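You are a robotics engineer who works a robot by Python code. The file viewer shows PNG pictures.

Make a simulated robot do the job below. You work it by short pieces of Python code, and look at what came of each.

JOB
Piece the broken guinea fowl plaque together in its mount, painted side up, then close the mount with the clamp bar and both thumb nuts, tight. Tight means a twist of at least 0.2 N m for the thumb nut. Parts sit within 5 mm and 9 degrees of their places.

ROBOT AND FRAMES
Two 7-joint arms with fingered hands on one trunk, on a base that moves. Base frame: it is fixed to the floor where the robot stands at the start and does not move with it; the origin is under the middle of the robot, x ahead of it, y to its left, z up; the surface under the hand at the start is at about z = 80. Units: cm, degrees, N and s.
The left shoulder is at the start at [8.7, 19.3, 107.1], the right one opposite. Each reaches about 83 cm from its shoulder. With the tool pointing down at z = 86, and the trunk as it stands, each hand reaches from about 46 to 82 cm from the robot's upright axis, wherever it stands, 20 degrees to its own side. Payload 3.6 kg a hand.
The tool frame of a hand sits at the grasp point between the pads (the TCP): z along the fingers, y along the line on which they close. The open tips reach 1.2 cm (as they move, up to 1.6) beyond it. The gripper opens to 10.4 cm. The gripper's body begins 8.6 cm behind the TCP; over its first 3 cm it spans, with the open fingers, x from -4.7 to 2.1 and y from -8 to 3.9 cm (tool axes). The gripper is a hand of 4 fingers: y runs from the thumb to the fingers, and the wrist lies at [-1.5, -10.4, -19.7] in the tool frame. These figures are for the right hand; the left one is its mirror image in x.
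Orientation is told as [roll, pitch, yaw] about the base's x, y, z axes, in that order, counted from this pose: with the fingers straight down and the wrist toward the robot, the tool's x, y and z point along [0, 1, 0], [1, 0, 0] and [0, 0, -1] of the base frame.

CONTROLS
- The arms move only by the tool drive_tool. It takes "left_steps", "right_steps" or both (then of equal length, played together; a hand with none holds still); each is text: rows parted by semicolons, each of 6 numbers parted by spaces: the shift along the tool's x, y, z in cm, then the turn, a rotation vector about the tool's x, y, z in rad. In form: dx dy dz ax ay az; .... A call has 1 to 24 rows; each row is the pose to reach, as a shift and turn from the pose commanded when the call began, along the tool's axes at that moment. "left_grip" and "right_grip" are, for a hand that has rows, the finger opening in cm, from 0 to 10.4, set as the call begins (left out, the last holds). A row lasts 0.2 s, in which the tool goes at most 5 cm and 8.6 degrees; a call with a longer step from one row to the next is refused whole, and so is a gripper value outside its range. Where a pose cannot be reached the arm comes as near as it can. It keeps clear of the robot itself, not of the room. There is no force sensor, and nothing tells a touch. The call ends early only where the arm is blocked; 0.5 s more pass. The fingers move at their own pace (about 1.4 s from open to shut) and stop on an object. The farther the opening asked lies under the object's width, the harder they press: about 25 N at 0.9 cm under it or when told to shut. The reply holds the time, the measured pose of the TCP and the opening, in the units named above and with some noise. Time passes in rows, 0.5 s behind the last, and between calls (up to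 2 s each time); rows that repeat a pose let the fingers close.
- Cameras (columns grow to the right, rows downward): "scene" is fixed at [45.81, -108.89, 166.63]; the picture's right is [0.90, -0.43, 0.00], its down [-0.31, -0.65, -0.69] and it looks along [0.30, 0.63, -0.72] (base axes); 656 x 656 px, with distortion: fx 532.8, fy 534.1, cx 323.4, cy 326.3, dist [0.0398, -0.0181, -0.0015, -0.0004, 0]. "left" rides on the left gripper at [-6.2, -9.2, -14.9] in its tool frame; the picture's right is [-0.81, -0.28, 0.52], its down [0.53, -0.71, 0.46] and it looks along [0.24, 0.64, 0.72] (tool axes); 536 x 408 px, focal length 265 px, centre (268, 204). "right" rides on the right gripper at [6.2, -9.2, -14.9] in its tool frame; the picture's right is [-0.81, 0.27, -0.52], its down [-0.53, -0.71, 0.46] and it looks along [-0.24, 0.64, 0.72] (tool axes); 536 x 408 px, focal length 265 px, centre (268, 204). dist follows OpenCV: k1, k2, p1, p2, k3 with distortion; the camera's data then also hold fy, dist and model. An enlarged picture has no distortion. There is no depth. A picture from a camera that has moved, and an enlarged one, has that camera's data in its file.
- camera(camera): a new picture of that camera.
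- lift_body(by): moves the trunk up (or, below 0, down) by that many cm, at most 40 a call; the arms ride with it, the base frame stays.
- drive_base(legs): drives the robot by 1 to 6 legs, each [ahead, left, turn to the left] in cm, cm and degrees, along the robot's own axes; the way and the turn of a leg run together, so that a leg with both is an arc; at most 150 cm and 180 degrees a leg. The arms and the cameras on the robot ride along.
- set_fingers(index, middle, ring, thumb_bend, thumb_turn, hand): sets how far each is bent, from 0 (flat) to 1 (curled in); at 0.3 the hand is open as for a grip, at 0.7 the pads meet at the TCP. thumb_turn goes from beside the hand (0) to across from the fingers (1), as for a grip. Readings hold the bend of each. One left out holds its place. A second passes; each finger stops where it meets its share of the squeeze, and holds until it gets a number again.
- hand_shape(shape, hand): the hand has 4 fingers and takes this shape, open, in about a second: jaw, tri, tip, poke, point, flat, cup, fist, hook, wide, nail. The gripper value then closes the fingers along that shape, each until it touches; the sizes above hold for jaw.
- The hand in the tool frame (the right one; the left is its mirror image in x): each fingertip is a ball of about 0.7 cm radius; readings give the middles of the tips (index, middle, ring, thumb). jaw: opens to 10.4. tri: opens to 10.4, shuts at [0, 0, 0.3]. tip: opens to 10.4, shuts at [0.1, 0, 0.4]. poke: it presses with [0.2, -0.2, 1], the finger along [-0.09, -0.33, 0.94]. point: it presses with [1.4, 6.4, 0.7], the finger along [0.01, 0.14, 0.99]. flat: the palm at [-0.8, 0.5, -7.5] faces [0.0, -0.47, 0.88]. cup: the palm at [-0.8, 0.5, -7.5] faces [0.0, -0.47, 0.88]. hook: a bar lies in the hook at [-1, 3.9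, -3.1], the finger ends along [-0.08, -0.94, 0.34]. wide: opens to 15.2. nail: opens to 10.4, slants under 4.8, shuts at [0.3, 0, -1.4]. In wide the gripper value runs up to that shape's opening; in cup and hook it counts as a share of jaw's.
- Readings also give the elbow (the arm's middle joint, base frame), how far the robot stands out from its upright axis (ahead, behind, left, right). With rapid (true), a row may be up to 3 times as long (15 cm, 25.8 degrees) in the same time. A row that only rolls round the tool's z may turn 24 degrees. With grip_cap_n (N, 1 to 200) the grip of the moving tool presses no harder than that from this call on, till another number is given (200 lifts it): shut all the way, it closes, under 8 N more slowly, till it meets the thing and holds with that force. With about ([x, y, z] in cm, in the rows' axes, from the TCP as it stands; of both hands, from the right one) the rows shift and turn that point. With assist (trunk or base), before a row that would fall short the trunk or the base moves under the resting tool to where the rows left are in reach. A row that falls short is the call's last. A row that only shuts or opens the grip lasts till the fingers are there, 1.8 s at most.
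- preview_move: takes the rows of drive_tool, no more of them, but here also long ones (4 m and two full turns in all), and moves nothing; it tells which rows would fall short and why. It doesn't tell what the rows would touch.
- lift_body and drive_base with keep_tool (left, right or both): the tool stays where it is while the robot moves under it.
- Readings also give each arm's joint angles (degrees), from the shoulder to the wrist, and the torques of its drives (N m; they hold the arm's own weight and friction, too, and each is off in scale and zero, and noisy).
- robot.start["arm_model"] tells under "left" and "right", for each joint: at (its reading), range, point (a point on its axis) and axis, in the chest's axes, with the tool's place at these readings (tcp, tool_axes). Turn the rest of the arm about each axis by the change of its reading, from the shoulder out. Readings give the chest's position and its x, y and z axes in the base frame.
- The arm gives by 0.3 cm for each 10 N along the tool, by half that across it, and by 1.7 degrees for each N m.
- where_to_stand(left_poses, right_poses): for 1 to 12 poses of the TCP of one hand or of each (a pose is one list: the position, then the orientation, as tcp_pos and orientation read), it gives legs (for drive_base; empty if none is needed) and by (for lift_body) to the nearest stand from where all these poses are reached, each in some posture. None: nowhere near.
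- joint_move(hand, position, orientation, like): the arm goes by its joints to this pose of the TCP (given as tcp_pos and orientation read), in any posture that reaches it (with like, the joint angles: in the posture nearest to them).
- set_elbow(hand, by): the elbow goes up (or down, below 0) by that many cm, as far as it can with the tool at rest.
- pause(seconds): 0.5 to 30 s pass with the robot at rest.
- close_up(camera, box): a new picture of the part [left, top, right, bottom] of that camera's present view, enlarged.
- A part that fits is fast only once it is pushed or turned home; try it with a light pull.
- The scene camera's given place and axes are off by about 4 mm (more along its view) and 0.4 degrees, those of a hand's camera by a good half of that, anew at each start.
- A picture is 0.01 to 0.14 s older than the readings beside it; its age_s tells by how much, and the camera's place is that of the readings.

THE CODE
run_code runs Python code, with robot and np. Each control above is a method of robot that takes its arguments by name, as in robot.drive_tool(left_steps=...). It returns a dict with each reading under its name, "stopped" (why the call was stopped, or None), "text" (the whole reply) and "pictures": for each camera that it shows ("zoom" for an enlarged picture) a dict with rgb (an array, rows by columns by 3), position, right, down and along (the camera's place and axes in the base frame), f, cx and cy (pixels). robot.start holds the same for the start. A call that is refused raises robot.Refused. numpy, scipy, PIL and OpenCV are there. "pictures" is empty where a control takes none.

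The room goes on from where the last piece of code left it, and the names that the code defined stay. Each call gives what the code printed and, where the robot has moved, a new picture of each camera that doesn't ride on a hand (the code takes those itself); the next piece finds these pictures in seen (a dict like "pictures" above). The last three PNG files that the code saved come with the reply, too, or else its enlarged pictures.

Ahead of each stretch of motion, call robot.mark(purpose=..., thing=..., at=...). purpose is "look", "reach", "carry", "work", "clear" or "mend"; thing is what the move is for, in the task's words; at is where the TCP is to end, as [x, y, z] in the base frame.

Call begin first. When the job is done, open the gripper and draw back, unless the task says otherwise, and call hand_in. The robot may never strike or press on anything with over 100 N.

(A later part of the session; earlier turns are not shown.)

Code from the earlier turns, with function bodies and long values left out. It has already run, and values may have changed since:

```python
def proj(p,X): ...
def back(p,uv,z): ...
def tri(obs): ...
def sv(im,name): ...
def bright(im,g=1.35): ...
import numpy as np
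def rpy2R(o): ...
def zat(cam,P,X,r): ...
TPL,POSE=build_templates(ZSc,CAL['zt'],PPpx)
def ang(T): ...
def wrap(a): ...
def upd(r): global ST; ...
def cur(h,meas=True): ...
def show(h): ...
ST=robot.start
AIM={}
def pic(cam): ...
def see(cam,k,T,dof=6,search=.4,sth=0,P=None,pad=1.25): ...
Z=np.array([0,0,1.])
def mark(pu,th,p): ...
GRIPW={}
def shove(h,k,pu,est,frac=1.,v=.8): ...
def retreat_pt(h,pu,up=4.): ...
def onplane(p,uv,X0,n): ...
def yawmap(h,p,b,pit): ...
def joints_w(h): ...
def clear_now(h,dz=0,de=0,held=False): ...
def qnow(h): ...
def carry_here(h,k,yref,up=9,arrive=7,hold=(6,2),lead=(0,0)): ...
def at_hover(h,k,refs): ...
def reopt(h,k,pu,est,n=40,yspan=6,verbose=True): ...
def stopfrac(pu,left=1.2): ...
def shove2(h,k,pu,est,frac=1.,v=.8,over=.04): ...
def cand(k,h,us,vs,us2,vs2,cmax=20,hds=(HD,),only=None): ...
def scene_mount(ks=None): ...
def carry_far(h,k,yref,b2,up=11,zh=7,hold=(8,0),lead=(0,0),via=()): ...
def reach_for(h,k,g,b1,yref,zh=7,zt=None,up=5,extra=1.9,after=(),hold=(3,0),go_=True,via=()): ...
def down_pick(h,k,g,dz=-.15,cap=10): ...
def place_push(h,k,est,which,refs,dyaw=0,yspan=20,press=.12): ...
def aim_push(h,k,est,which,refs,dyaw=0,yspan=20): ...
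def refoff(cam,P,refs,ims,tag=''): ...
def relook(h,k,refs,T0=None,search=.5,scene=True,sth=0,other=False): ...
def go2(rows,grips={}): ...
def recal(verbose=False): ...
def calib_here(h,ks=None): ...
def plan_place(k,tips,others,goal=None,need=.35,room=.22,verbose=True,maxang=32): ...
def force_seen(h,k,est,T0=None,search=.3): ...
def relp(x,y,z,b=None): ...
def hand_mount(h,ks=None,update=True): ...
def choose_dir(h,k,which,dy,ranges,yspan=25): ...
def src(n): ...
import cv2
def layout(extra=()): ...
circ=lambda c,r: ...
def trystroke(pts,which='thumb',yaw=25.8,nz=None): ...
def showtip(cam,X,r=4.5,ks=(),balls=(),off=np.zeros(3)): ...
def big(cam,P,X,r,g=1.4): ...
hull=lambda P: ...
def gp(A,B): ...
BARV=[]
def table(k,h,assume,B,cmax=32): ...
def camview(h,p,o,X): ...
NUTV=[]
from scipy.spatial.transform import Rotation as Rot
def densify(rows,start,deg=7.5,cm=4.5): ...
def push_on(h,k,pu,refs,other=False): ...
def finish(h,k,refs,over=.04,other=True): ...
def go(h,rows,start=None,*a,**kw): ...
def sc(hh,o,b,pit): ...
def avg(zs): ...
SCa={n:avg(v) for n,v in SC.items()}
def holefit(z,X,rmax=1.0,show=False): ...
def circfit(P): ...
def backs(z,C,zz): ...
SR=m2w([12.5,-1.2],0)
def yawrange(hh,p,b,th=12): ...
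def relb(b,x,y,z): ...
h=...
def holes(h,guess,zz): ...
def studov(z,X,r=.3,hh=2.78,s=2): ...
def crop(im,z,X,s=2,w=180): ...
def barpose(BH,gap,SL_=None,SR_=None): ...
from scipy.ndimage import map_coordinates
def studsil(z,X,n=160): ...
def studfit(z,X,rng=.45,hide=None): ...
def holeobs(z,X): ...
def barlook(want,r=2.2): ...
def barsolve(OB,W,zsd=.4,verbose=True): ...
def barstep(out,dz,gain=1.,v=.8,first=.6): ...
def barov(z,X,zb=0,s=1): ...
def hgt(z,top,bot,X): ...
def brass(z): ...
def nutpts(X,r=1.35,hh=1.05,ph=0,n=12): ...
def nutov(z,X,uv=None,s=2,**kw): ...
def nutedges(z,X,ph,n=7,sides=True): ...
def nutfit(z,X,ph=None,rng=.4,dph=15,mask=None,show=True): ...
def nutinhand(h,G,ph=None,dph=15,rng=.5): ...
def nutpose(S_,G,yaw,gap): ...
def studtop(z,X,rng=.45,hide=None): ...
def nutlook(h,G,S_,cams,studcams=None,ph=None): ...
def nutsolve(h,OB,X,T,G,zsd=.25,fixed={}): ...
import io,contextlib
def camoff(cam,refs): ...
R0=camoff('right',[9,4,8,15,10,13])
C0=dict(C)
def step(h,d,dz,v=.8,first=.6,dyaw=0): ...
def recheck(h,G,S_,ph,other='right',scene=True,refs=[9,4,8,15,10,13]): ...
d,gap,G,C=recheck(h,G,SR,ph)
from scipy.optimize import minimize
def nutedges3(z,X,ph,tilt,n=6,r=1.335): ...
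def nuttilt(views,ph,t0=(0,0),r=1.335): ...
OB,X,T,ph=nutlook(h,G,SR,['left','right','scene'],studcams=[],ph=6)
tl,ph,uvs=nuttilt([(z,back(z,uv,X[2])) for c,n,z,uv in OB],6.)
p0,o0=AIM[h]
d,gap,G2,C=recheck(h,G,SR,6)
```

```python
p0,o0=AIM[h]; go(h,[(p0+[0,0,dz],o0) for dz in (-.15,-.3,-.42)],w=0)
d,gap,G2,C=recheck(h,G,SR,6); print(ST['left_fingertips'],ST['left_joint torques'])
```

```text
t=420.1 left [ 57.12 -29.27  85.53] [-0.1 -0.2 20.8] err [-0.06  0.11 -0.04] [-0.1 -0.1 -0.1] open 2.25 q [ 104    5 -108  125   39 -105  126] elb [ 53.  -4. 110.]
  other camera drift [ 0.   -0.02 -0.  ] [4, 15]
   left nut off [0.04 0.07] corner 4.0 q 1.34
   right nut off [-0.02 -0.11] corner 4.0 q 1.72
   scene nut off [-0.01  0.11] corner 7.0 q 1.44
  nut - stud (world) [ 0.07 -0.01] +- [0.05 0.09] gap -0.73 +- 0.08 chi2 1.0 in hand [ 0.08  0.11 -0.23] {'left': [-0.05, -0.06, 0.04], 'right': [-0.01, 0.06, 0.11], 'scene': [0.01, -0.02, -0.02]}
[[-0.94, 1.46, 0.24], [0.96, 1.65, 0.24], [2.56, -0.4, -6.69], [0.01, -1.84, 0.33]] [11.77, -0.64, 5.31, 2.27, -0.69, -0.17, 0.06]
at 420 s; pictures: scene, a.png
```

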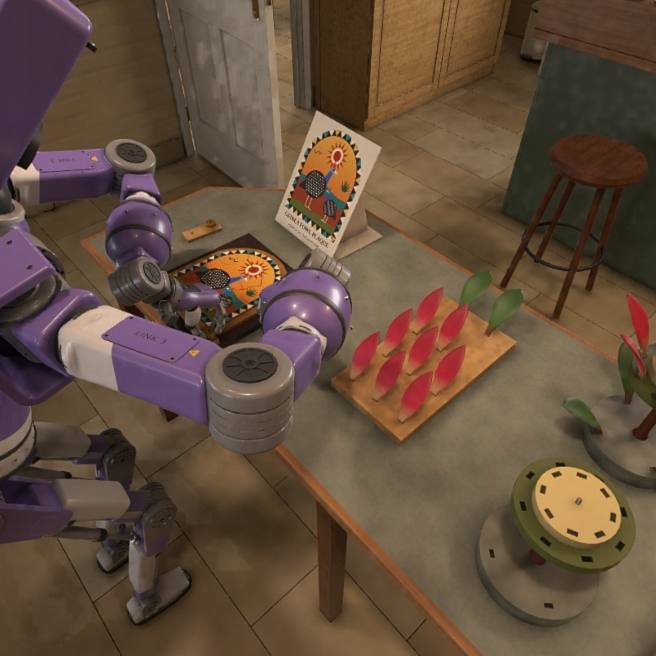

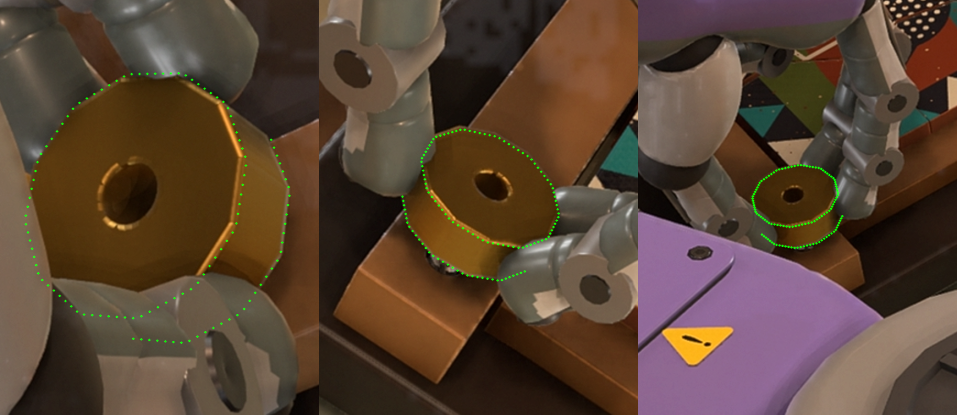

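```python
p0,o0=AIM[h]; go(h,[(p0+[0,0,dz],o0) for dz in (-.15,-.3,-.42)],w=0)
d,gap,G2,C=recheck(h,G,SR,6); print(ST['left_fingertips'],ST['left_joint torques'])
```

```text
t=420.8 left [ 57.13 -29.33  85.15] [ 0.  -0.2 20.8] err [-0.05  0.05 -0.  ] [ 0.  -0.1 -0.1] open 2.25 q [ 104    5 -109  124   38 -104  127] elb [ 53.  -4. 110.]
  other camera drift [ 0.01 -0.01 -0.  ] [4, 15]
   left nut off [-0.03  0.09] corner 10.0 q 1.33
   right nut off [-0.07 -0.05] corner 4.75 q 1.70
   scene nut off [-0.08  0.18] corner 7.0 q 1.50
  nut - stud (world) [0.02 0.02] +- [0.05 0.09] gap -1.13 +- 0.08 chi2 0.3 in hand [ 0.13  0.06 -0.21] {'left': [-0.04, -0.0, 0.04], 'right': [-0.0, 0.07, 0.11], 'scene': [0.01, -0.02, -0.02]}
[[-0.94, 1.46, 0.24], [0.96, 1.65, 0.24], [2.56, -0.4, -6.69], [0.01, -1.84, 0.33]] [11.78, 0.51, 5.35, 2.74, -0.74, -0.15, 0.12]
at 421 s; pictures: scene, a.png
```

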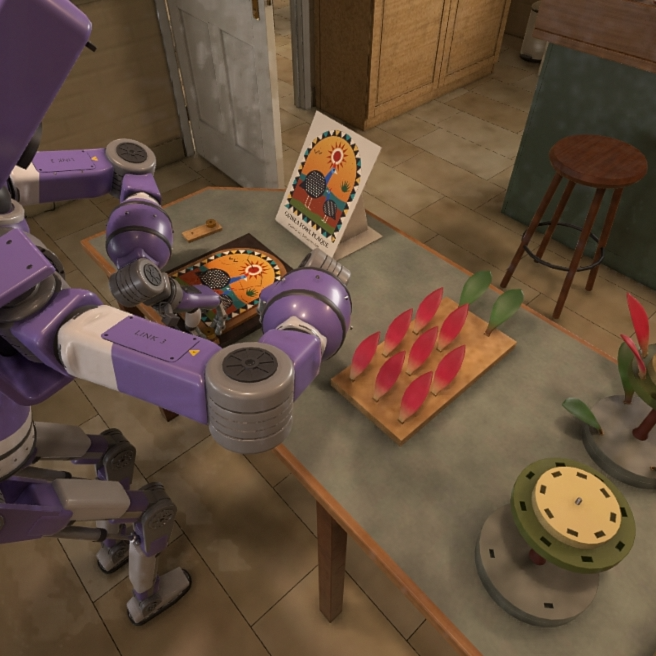

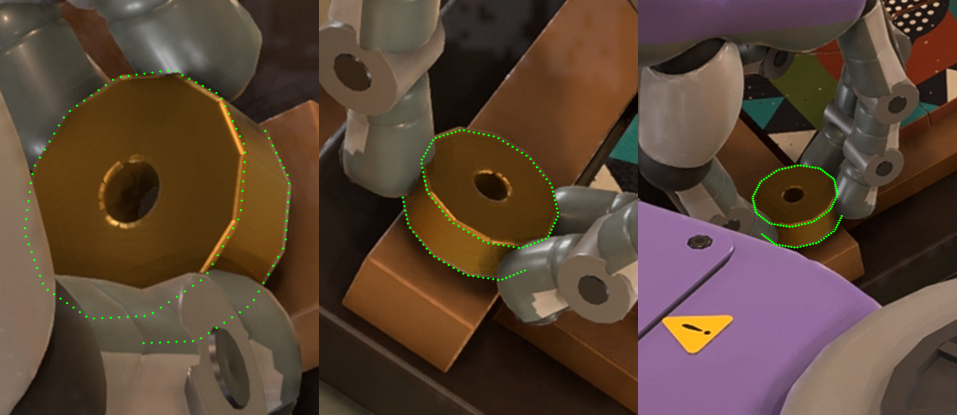

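```python
p0,o0=AIM[h]; go(h,[(p0+[0,0,dz],o0) for dz in (-.15,-.3)],w=0)
d,gap,G2,C=recheck(h,G,SR,6); print(ST['left_fingertips'],ST['left_joint torques'])
P=pic(h); sv(bright(cv2.resize(np.ascontiguousarray(zat(h,P,np.r_[SR[:2],85.1],1.6)['rgb']),None,fx=1.6,fy=1.6,interpolation=cv2.INTER_CUBIC),1.7),'b.png')
```

```text
t=421.6 left [ 57.05 -29.24  85.08] [-0.1 -0.3 20.8] err [-0.13  0.14  0.23] [-0.1 -0.2 -0.1] open 2.19 q [ 104    5 -109  124   38 -104  127] elb [ 53.  -4. 110.]
  other camera drift [ 0.   -0.01 -0.  ] [4, 15]
   left nut off [ 0.08 -0.01] corner 9.25 q 1.30
   right nut off [-0.   -0.06] corner 4.0 q 1.70
   scene nut off [0.03 0.17] corner 5.5 q 1.51
  nut - stud (world) [0.03 0.02] +- [0.05 0.09] gap -1.13 +- 0.08 chi2 1.1 in hand [-0.01  0.12 -0.23] {'left': [-0.06, 0.02, 0.1], 'right': [-0.01, 0.07, 0.11], 'scene': [0.01, -0.02, -0.02]}
[[-0.94, 1.46, 0.24], [0.96, 1.65, 0.24], [2.56, -0.4, -6.69], [0.0, -1.75, 0.17]] [10.71, -0.24, 4.28, 1.49, -0.42, 0.04, 0.02]
at 422 s; pictures: scene, a.png, b.png
```

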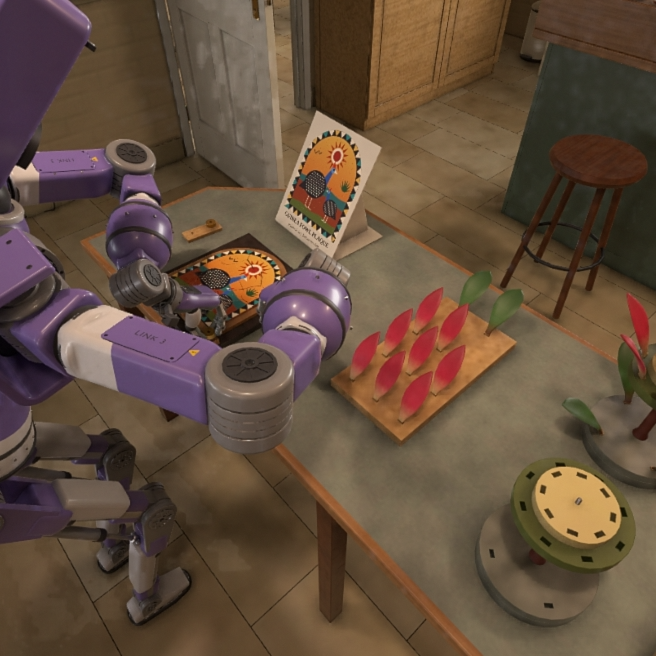

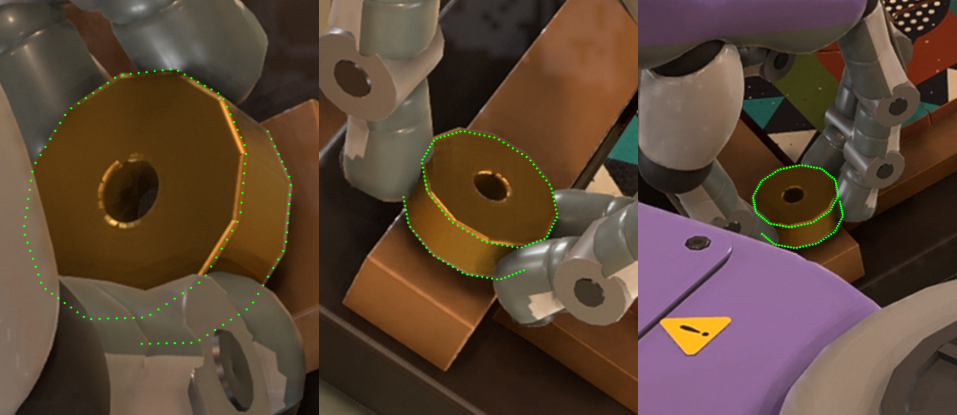

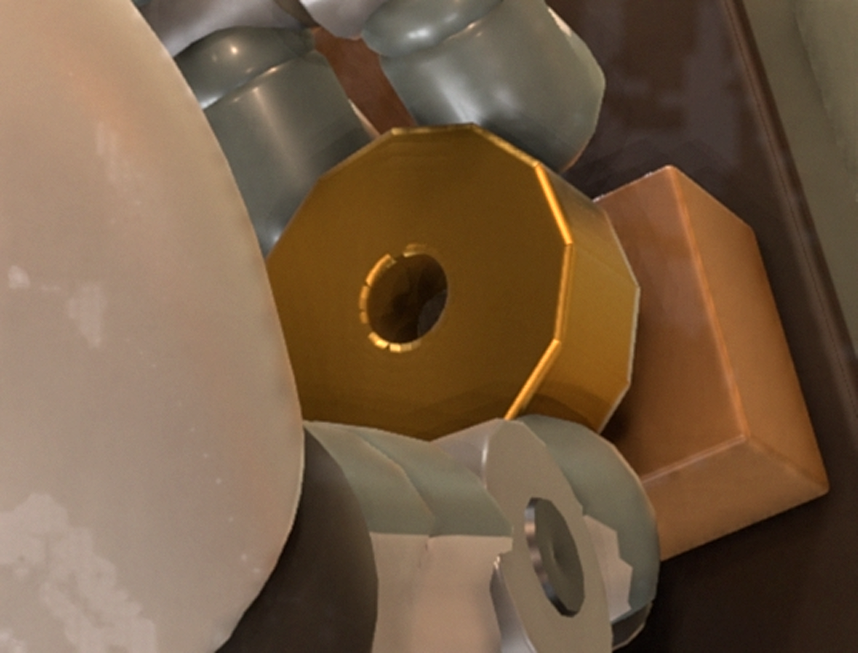

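```python
def rollrows(ang_,w=14.,ramp=2):
    n=int(np.ceil(abs(ang_)/w+ramp*.9)); v=np.minimum(1,np.minimum((np.arange(n)+.7)/ramp,(n-np.arange(n)-.3)/ramp)); return np.cumsum(v)/v.sum()*ang_
def roll(h,dyaw,w=14.,grip_=None,cap=None,pre=0,ramp=2):
    """turn about the tool's z; dyaw is the change of yaw seen from above"""
    A=[0.]*pre+list(rollrows(dyaw,w,ramp)); kw={h+'_steps':';'.join('0 0 0 0 0 %.4f'%np.radians(-a) for a in A)}
    t=robot.preview_move(**kw)['text']
    if not t.startswith('every row'): raise RuntimeError(t)
    if grip_ is not None: kw[h+'_grip']=grip_
    if cap: kw['grip_cap_n']=cap
    r=upd(robot.drive_tool(**kw)); AIM[h]=(AIM[h][0],AIM[h][1]+[0,0,dyaw]); show(h); print('  ',r['stopped'],ST[h+'_fingertips'],ST[h+'_joint torques'])
print(AIM[h]); mark('work','thumb nut: screw it down',AIM[h][0]); roll(h,-203)
d,gap,G2,C=recheck(h,G2,SR,None); P=pic(h); sv(bright(cv2.resize(np.ascontiguousarray(zat(h,P,np.r_[SR[:2],85.1],1.6)['rgb']),None,fx=1.6,fy=1.6,interpolation=cv2.INTER_CUBIC),1.7),'b.png')
```

```text
(array([ 57.18109823, -29.37549277,  84.85100939]), array([ 0.  , -0.07, 20.93]))
t=425.5 left [ 57.2  -28.95  85.06] [ 1.000e-01  1.000e-01 -1.821e+02] err [0.02 0.43 0.21] [ 0.1  0.2 -0. ] open 2.04 q [ 119   -5 -119   80  -49   81   54] elb [ 55.  -8. 118.]
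   None [[-0.83, 1.47, 0.41], [0.96, 1.65, 0.24], [2.56, -0.4, -6.69], [0.0, -1.75, 0.17]] [13.67, 0.16, 5.79, 0.33, 0.8, -0.38, -0.13]
  other camera drift [ 0.   -0.02 -0.  ] [4, 8, 15]
   left nut off [-0.01 -0.16] corner -12.0 q 1.25
   right nut off [ 0.   -0.36] corner -8.0 q 1.67
   scene nut off [-0.07 -0.19] corner -5.0 q 1.20
  nut - stud (world) [-0.04  0.09] +- [0.05 0.09] gap -1.27 +- 0.08 chi2 0.3 in hand [ 0.16  0.13 -0.22] {'left': [-0.03, -0.01, -0.01], 'right': [-0.01, 0.05, 0.11], 'scene': [0.01, -0.01, -0.01]}
at 425 s; pictures: scene, a.png, b.png
```

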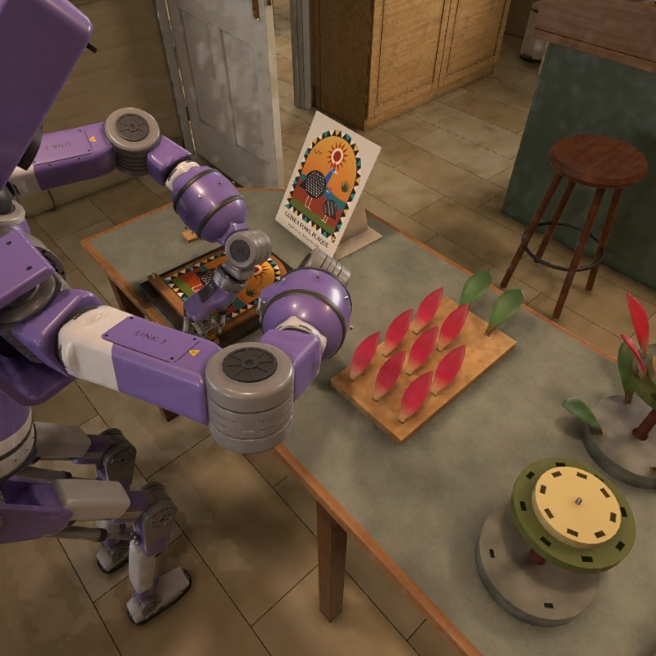

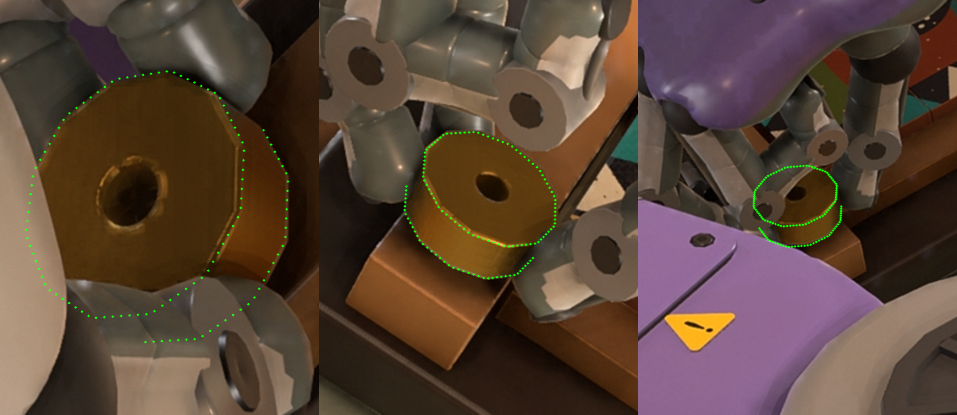

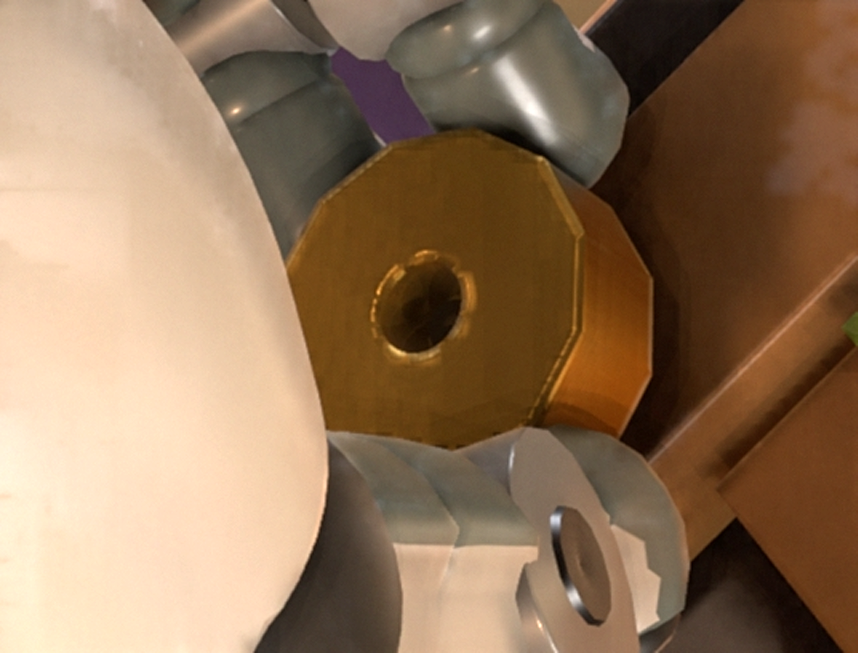

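```python
def rollback(h,dyaw,w=21.,open_=4.3,dz=0,dxy=(0,0),go_=True):
    p0,o0=AIM[h]; t0=rpy2R(o0).T@np.r_[dxy,dz]; A=[0.,0.]+list(rollrows(dyaw,w,2.)); kw={h+'_steps':';'.join('%.3f %.3f %.3f 0 0 %.4f'%(*t0,np.radians(-a)) for a in A)}
    t=robot.preview_move(**kw)['text']
    if not t.startswith('every row'): raise RuntimeError(t)
    if not go_: print('ok',len(A)); return
    r=upd(robot.drive_tool(**kw,**{h+'_grip':open_})); AIM[h]=(p0+np.r_[dxy,dz],o0+[0,0,dyaw]); GRIPW[h]=open_; show(h); print('  ',r['stopped'],ST[h+'_joint torques'])
def nutnow(h,S_,ztop,others=('right',),ph=None):
    """the nut on its stud: place in the hand, facets, height"""
    P=pic(h); p,o=cur(h); X=np.r_[S_[:2],ztop]; vs=[]
    for c in (h,)+tuple(others):
        z=zat(c,pic(c) if c!=h else P,X-Z*.5,2.2); uv,a,q,im=nutfit(z,X,ph,dph=15 if ph is None else 6,rng=.6); vs.append((z,back(z,uv,ztop))); print('  ',c,'off',(vs[-1][1]-X)[:2].round(2),'corner',a,'q %.2f'%q)
        if c==h: a0=a
    tl,a,uvs=nuttilt(vs,a0); G=(back(vs[0][0],uvs[0],ztop)-p)@rpy2R(o); print('  in hand',G.round(2)); return G,a,vs,uvs
print(ST.get("left joints allow a turn about the tool's z of"))
rollback(h,187,dz=.2); G,ph,vs,uvs=nutnow(h,SR,85.27,('right','scene'))
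```

```text
[280.0, -110.0]
t=428.8 left [ 57.11 -29.27  85.12] [0.2 0.1 4.7] err [-0.07  0.11  0.07] [ 0.2  0.2 -0.2] open 4.22 q [ 119    4 -120  129   39  -86  125] elb [ 54.  -4. 117.]
   None [12.4, 0.87, 4.86, 1.34, -0.65, -0.14, 0.07]
   left off [-0.07  0.09] corner -9.75 q 1.81
   right off [ 0.04 -0.07] corner -9.75 q 1.82
   scene off [0.01 0.13] corner -14.25 q 1.56
  tilt about x,y [-2.5 -1.6] corner -11.3 score 0.80
  in hand [ 0.15 -0.08 -0.15]
at 429 s; pictures: scene, b.png
```

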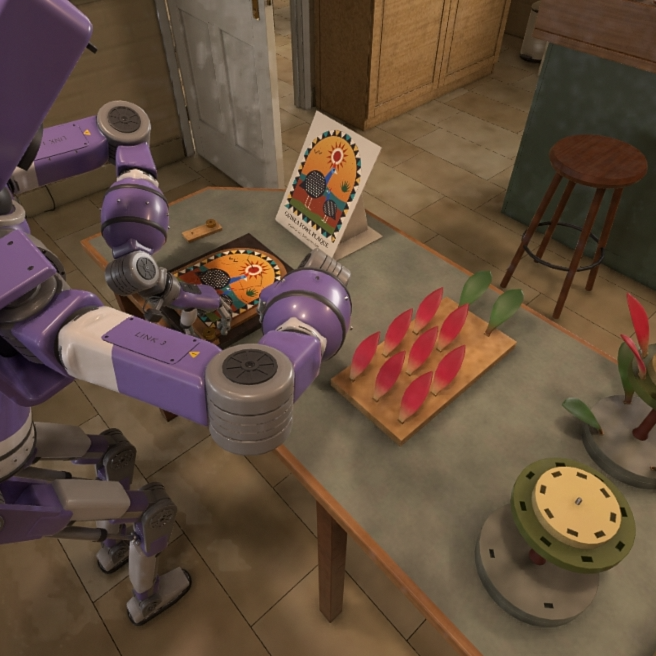

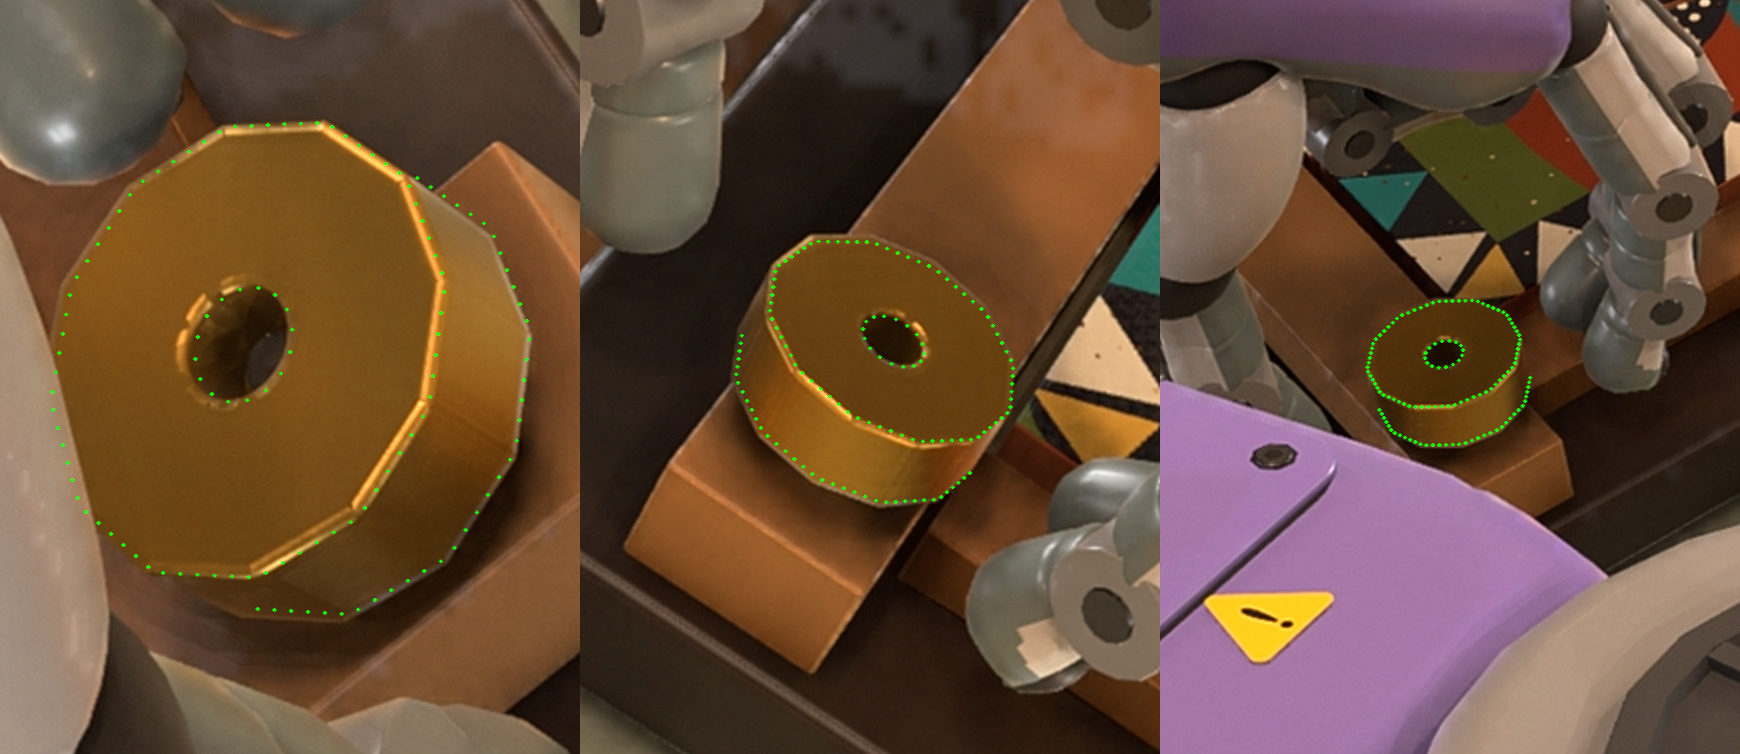

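```python
def nutheight(S_,cam='scene',z0=85.2,n=3):
    P=pic(cam); out=[]
    for i in range(n):
        z=zat(cam,P,np.r_[S_[:2],85.],2.5); C_=holefit(z,np.r_[S_[:2],z0],rmax=.55); c,r,sd=circfit(backs(z,C_,z0)[:,:2]); uv=proj(z,np.r_[c,z0][None])[0]
        zz=np.arange(84.5,86.5,.005); e=np.linalg.norm(proj(z,np.c_[np.tile(S_[:2],(len(zz),1)),zz])-uv,axis=1); out.append((zz[e.argmin()],e.min(),r,sd))
    o=np.mean(out,0); print('  %s: nut top z %.2f (miss %.1f px, hole r %.2f sd %.3f)'%(cam,*o)); return o[0]
nutheight(SR); nutheight(SR,'right')
def close_on(h,G,cap=200,w=0.,dz=0):
    p0,o0=AIM[h]; t0=np.r_[G[:2],-dz]; kw={h+'_steps':'%.3f %.3f %.3f 0 0 0'%tuple(t0),h+'_grip':w,'grip_cap_n':cap}
    r=upd(robot.drive_tool(**kw)); AIM[h]=(p0+rpy2R(o0)@t0,o0); show(h); print('  ',ST[h+'_fingertips'],ST[h+'_joint torques'])
close_on(h,np.array([.1,-.05]),cap=40,w=0.)
Gc,a,z,uv,im=nutinhand(h,np.array([0,0,-.17]),-10,6); sv(bright(im,1.4),'a.png')
```

```text
scene: nut top z 85.41 (miss 1.1 px, hole r 0.30 sd 0.007)
  right: nut top z 85.20 (miss 0.5 px, hole r 0.31 sd 0.008)
t=429.5 left [ 57.11 -29.24  85.02] [ 0.2 -0.1  4.6] err [-0.01  0.04 -0.03] [ 0.2 -0.  -0.3] open 2.75 q [ 118    4 -120  128   38  -86  124] elb [ 54.  -4. 117.]
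   [[-0.9, 2.08, 0.45], [0.75, 1.87, 0.45], [2.51, -0.74, -5.57], [0.04, -2.25, 0.28]] [12.16, 1.79, 4.93, 2.06, -0.6, -0.17, 0.09]
  nut in hand [ 0.02  0.09 -0.17] corner -13.0 q 1.54
at 430 s; pictures: scene, a.png
```

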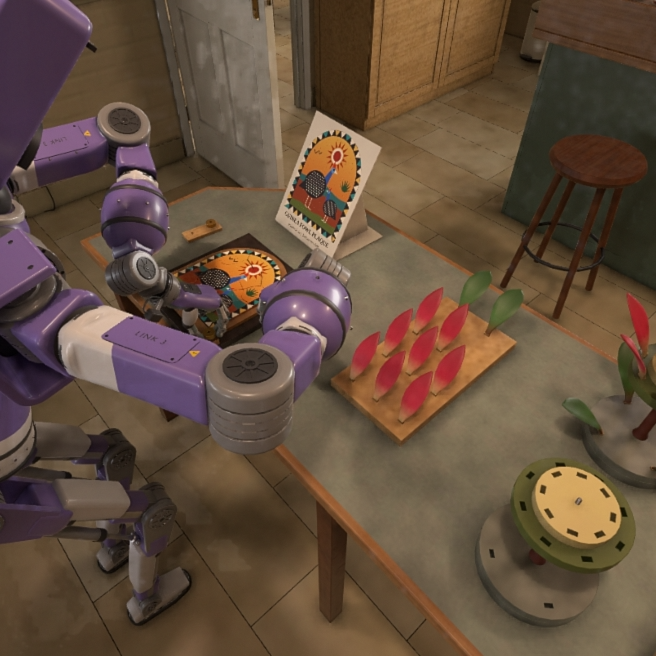

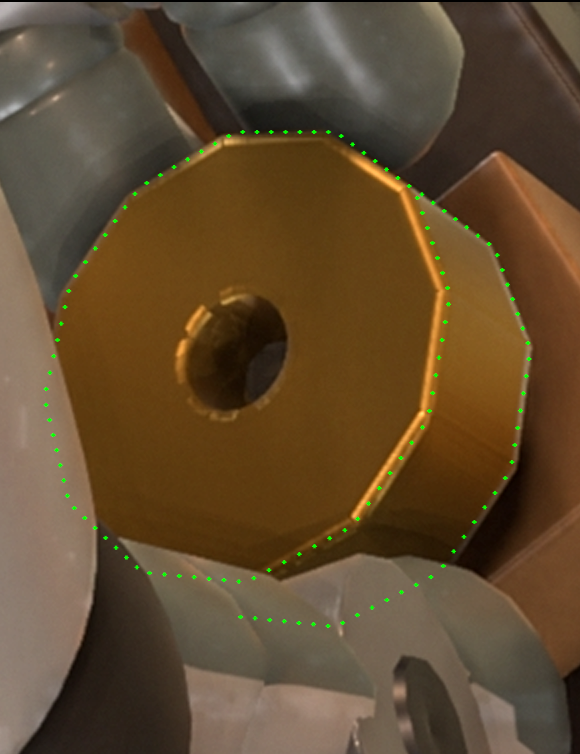

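```python
roll(h,-187,w=13.,pre=1)
Gc,a,z,uv,im=nutinhand(h,np.array([0,0,-.17]),None,15); print('corner relative to the hand: %.1f (before %.1f)'%((a-ST['left_orientation'][2])%30,(-10-4.6)%30)); nutheight(SR); nutheight(SR,'right'); sv(bright(im,1.5),'a.png')
Pr=pic('right'); sv(bright(cv2.resize(np.ascontiguousarray(zat('right',Pr,np.r_[SR[:2],85.],2.5)['rgb']),None,fx=1.8,fy=1.8,interpolation=cv2.INTER_CUBIC),1.5),'b.png')
```

```text
t=434.0 left [ 57.08 -29.02  84.9 ] [-4.000e-01 -1.000e-01 -1.823e+02] err [-0.04  0.26 -0.15] [-0.4 -0.  -0.2] open 1.45 q [ 115   -3 -113   80  -55   86   57] elb [ 54.  -8. 116.]
   None [[-0.92, 1.34, 0.39], [0.89, 1.56, 0.32], [2.6, -0.36, -6.63], [0.11, -1.69, 0.33]] [14.7, -0.5, 6.48, -0.22, 0.64, -0.29, -0.16]
  nut in hand [ 0.06  0.   -0.17] corner -14.25 q 1.30
corner relative to the hand: 18.1 (before 15.4)
  scene: nut top z 85.37 (miss 1.1 px, hole r 0.34 sd 0.012)
  right: nut top z 85.17 (miss 0.8 px, hole r 0.32 sd 0.007)
at 434 s; pictures: scene, a.png, b.png
```

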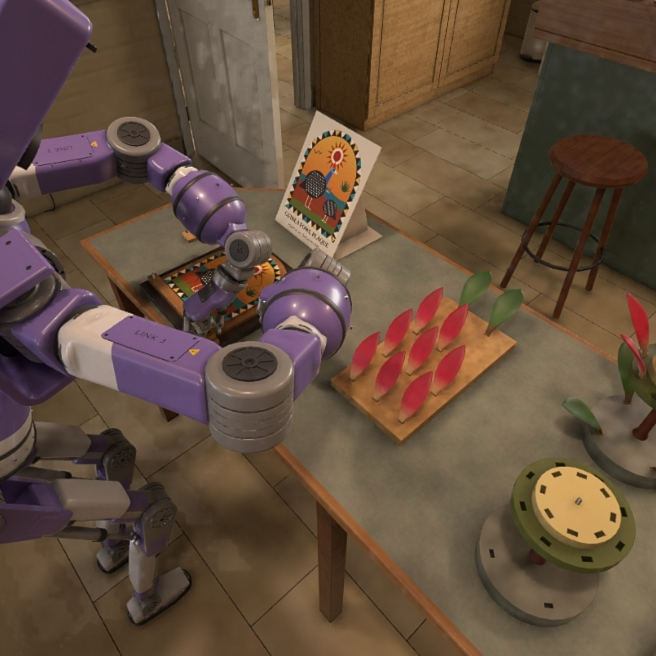

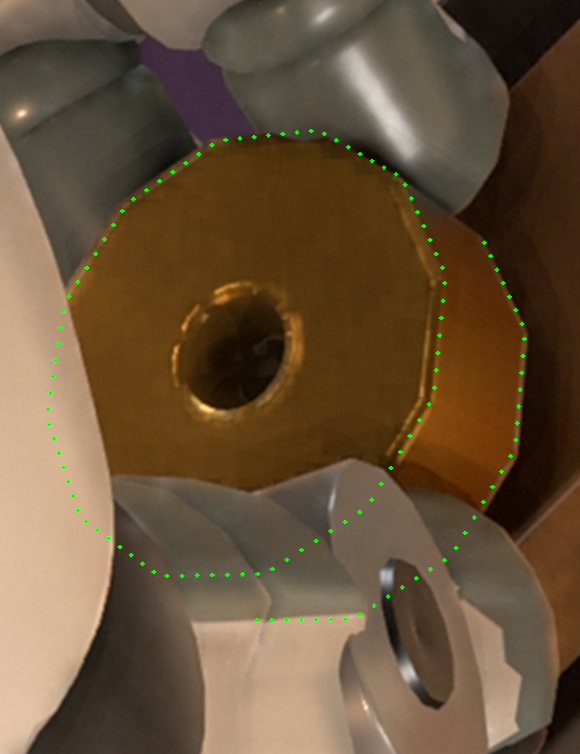

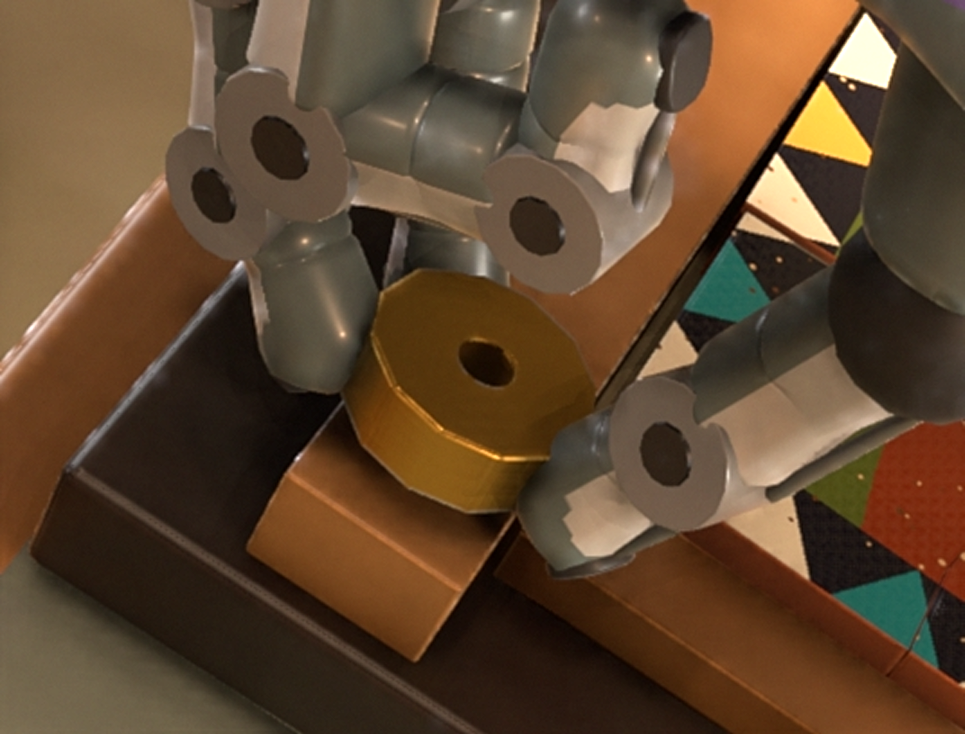

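```python
def stroke(h,S_,ztop,y_start,y_end,corner,cap=40,others=('scene','right')):
    y0=AIM[h][1][2]; ys=corner+15+30*np.floor((y_start-corner-15)/30); rollback(h,ys-y0)
    P=pic(h); p,o=cur(h); X=np.r_[S_[:2],ztop]; z=zat(h,P,X-Z*.5,2.2); uv,a,q,im=nutfit(z,X,None,rng=.6); G=(back(z,uv,ztop)-p)@rpy2R(o); print('  free nut: corner %.1f q %.2f in hand'%(a,q),G.round(2))
    for c in others: nutheight(S_,c)
    close_on(h,np.clip((G[:2]-[.03,.03])*.7,-.3,.3),cap=cap); rel0=(a-o[2])%30
    roll(h,y_end-AIM[h][1][2],w=14.,pre=1)
    Gc,a,z,uv,im2=nutinhand(h,np.array([0,0,-.2]),None,15); print('  corner relative to the hand: %.1f (before %.1f)'%((a-ST[h+'_orientation'][2])%30,rel0))
    for c in others: nutheight(S_,c)
    sv(bright(np.hstack([im,im2]),1.5),'a.png'); return a
a=stroke(h,SR,85.22,32,-190,-15)
```

```text
t=439.5 left [ 56.89 -29.08  85.05] [ 0.1 -0.2 29.9] err [-0.23  0.2  -0.  ] [ 0.1 -0.1 -0.1] open 4.33 q [ 109    0 -112  122   47 -105  139] elb [ 54.  -6. 113.]
   None [11.77, -0.14, 5.24, 1.61, -0.5, -0.42, 0.1]
  free nut: corner -15.0 q 1.84 in hand [-0.16  0.2  -0.17]
  scene: nut top z 85.36 (miss 0.9 px, hole r 0.30 sd 0.015)
  right: nut top z 85.16 (miss 0.2 px, hole r 0.31 sd 0.015)
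t=440.1 left [ 57.2  -29.27  85.11] [ 0.2 -0.3 29.8] err [-0.1   0.07  0.06] [ 0.2 -0.2 -0.2] open 3.25 q [ 109    0 -112  121   47 -104  139] elb [ 54.  -6. 113.]
   [[-0.89, 2.2, 0.39], [0.82, 2.29, 0.37], [2.49, -0.74, -5.56], [-0.04, -2.48, 0.26]] [12.53, -0.14, 5.28, 2.09, -0.54, -0.29, 0.06]
t=444.6 left [ 57.1  -28.91  84.98] [  -0.3   -0.5 -190.3] err [-0.2   0.43 -0.07] [-0.3 -0.4 -0.3] open 1.42 q [ 117   -7 -116   79  -54   88   50] elb [ 55.  -9. 116.]
   None [[-0.93, 1.2, 0.27], [0.92, 1.46, 0.42], [2.5, -0.41, -6.6], [-0.04, -1.79, 0.23]] [14.65, -0.07, 5.91, -0.73, 0.35, -0.01, -0.08]
  nut in hand [ 0.3  -0.11 -0.2 ] corner -9.0 q 1.16
  corner relative to the hand: 1.3 (before 15.1)
  scene: nut top z 85.26 (miss 2.4 px, hole r 0.33 sd 0.009)
  right: nut top z 84.99 (miss 4.2 px, hole r 0.31 sd 0.012)
at 445 s; pictures: scene, a.png
```

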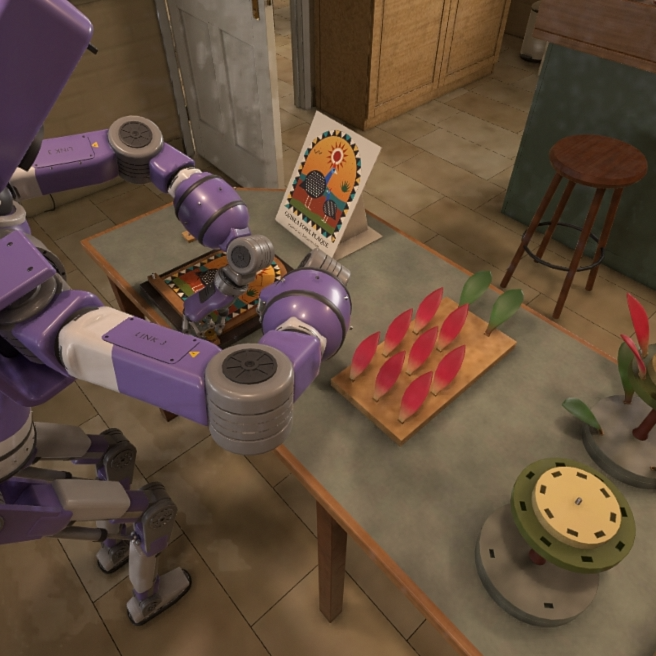

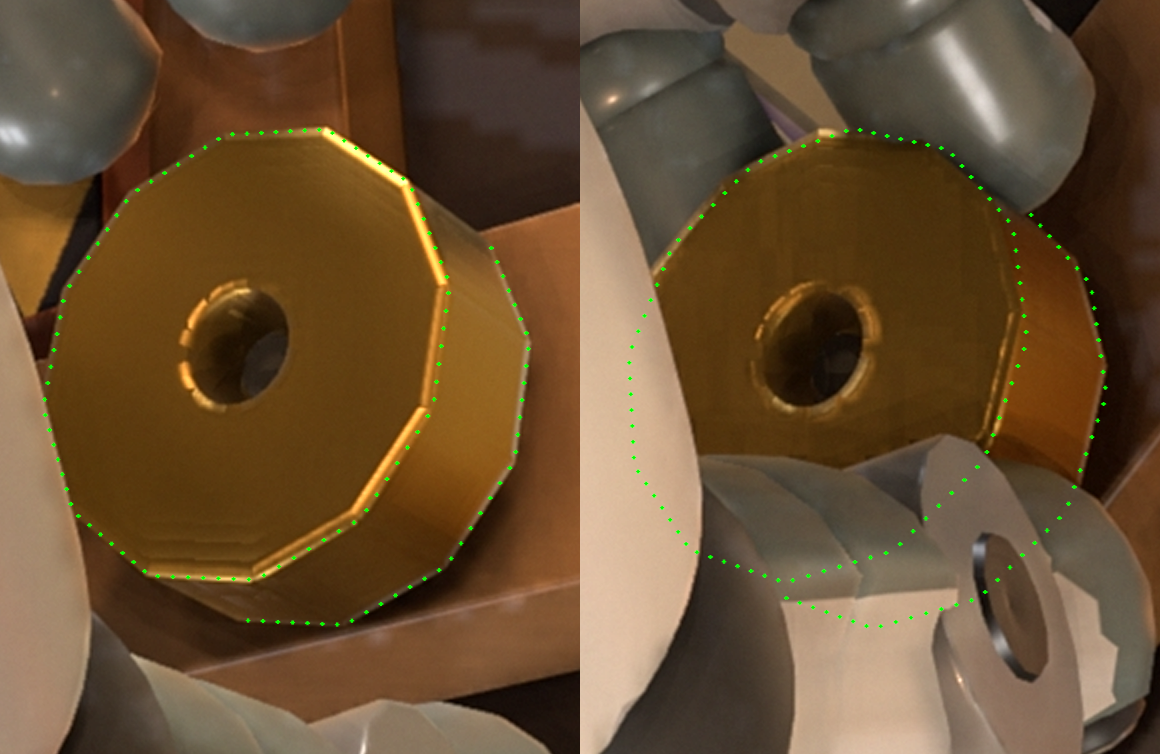

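```python
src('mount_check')
def plaque_shift(cam='scene',ks=(7,14,11,12,10,3,6,4)):
    P=pic(cam); out={}
    for j in ks:
        s=see(cam,j,POSE[j],P=P,search=.4,dof=3) if cam=='scene' else see(cam,j,POSE[j],P=P,search=.4)
        if s and s['fr']>.45 and s['e']<6: out[j]=(np.r_[(s['T'][1]-POSE[j][1])[:2],wrap(ang(s['T'])-ang(POSE[j]))]).round(2).tolist()
    print('  ',cam,out)
plaque_shift(); R1=camoff('right',[9,4,8,15,10,13]); print({j:(R1[j]-R0[j]).round(2).tolist() for j in R1 if j in R0})
Pr=pic('right'); Ps=pic('scene'); Pl=pic('left')
sv(np.hstack([big('right',Pr,np.r_[SR[:2],85.],2.5,1.5),big('left',Pl,np.r_[SR[:2],85.],2.3,1.6)]),'b.png'); sv(bright(zat('scene',Ps,np.r_[SR[:2],85.],2.5)['rgb'],1.4),'c.png')
```

```text
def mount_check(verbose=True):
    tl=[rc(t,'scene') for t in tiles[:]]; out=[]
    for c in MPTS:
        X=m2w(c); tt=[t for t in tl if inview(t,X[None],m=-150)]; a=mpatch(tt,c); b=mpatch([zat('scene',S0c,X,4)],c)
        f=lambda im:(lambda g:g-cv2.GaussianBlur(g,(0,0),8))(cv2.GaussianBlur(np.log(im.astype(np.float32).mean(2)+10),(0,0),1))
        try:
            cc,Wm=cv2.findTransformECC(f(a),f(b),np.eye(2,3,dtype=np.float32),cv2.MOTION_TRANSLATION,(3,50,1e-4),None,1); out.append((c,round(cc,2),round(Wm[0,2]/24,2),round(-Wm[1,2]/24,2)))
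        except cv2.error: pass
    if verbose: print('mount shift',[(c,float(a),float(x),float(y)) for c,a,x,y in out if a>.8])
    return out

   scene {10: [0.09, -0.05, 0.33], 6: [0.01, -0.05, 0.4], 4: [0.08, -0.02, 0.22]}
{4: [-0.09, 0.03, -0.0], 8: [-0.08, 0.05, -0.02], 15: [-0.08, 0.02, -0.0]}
at 445 s; pictures: b.png, c.png
```

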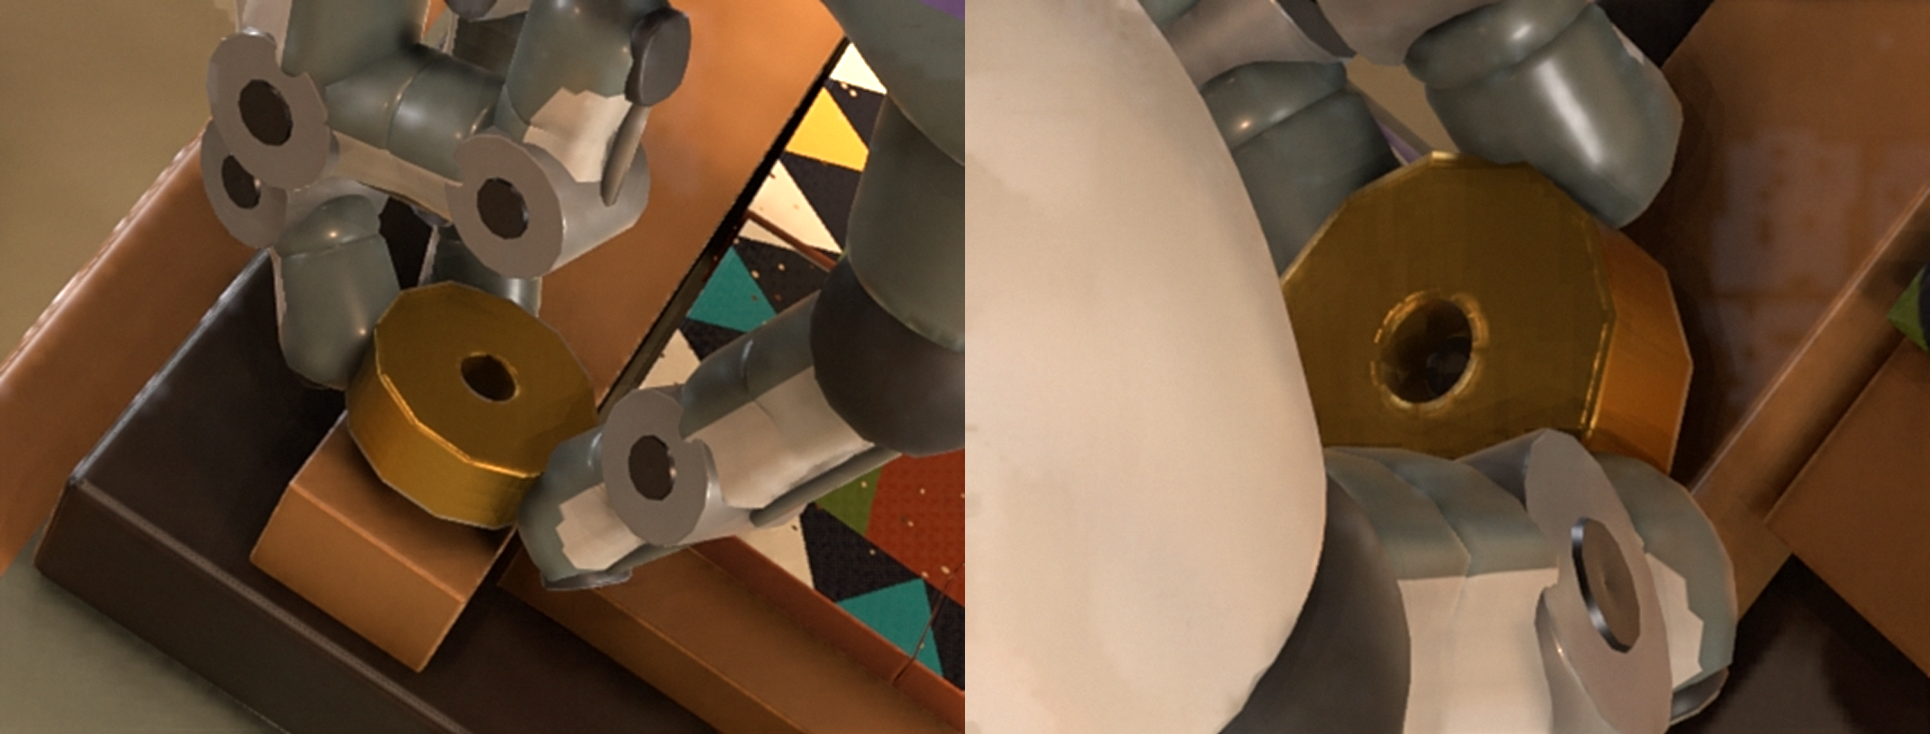

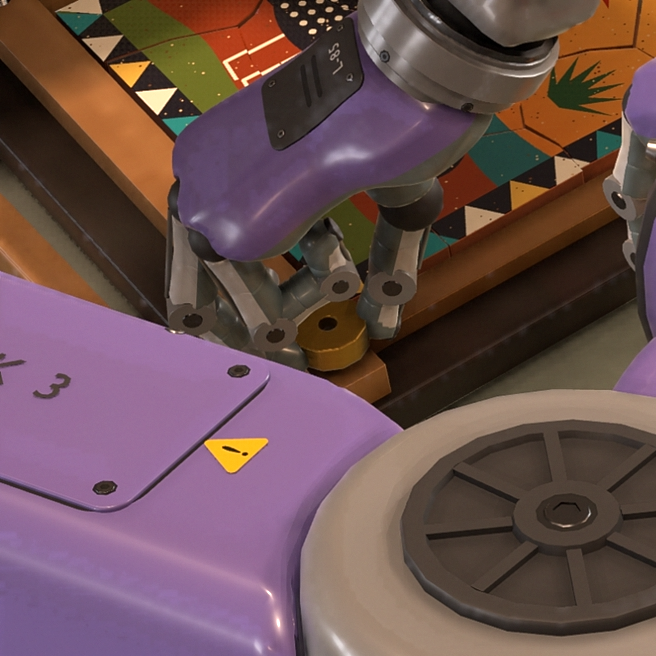

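```python
cA=tri([(NUTV[4],(939-536,157)),(NUTV[1],(681-536,500-408)),(SCa['n1'],(1830-1312,320))]); cB=tri([(NUTV[4],(678-536,237)),(NUTV[1],(707-536,752-408))]); cC=tri([(NUTV[3],(462,338)),(NUTV[0],(381,521-408)),(SCa['n1'],(1626-1312,397))])
print(cA,cB,cC)
def vlen(z,top,bot,zt):
    X=back(z,top,zt); zz=np.arange(0,3,.005); e=np.linalg.norm(proj(z,X-zz[:,None]*Z)-bot,axis=1); return zz[e.argmin()].round(2),e.min().round(1)
print('board thickness',vlen(NUTV[3],(462,338),(461,386),80.9),vlen(NUTV[2],(1396-1072,240),(1395-1072,267),80.9),vlen(SCa['n1'],(1626-1312,397),(1628-1312,413),80.9))
zR=zat('right',pic('right'),np.r_[SR[:2],85.],2.5); sv(bright(cv2.resize(np.ascontiguousarray(zR['rgb']),None,fx=3,fy=3,interpolation=cv2.INTER_CUBIC),1.5),'b.png')
print('bar thickness',vlen(BARV[5],(806-536,285),(779-536,324),81.5),vlen(BARV[5],(685-536,208),(662-536,249),81.5))
```

```text
(array([72.57042357, 10.64082424, 80.94857806]), [0.08015981216620967, 0.08226566116944126, 0.04780546124892069]) (array([71.96224148, 14.51237303, 80.98708881]), [0.05595191912735294, 0.0559519191273576]) (array([62.79120588,  9.11214672, 81.04694463]), [0.0723655186166697, 0.09790093051751854, 0.03925457689494378])
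board thickness (np.float64(1.11), np.float64(0.3)) (np.float64(0.74), np.float64(11.9)) (np.float64(0.85), np.float64(1.7))
bar thickness (np.float64(1.4), np.float64(0.0)) (np.float64(1.36), np.float64(0.9))
at 445 s; pictures: b.png
```

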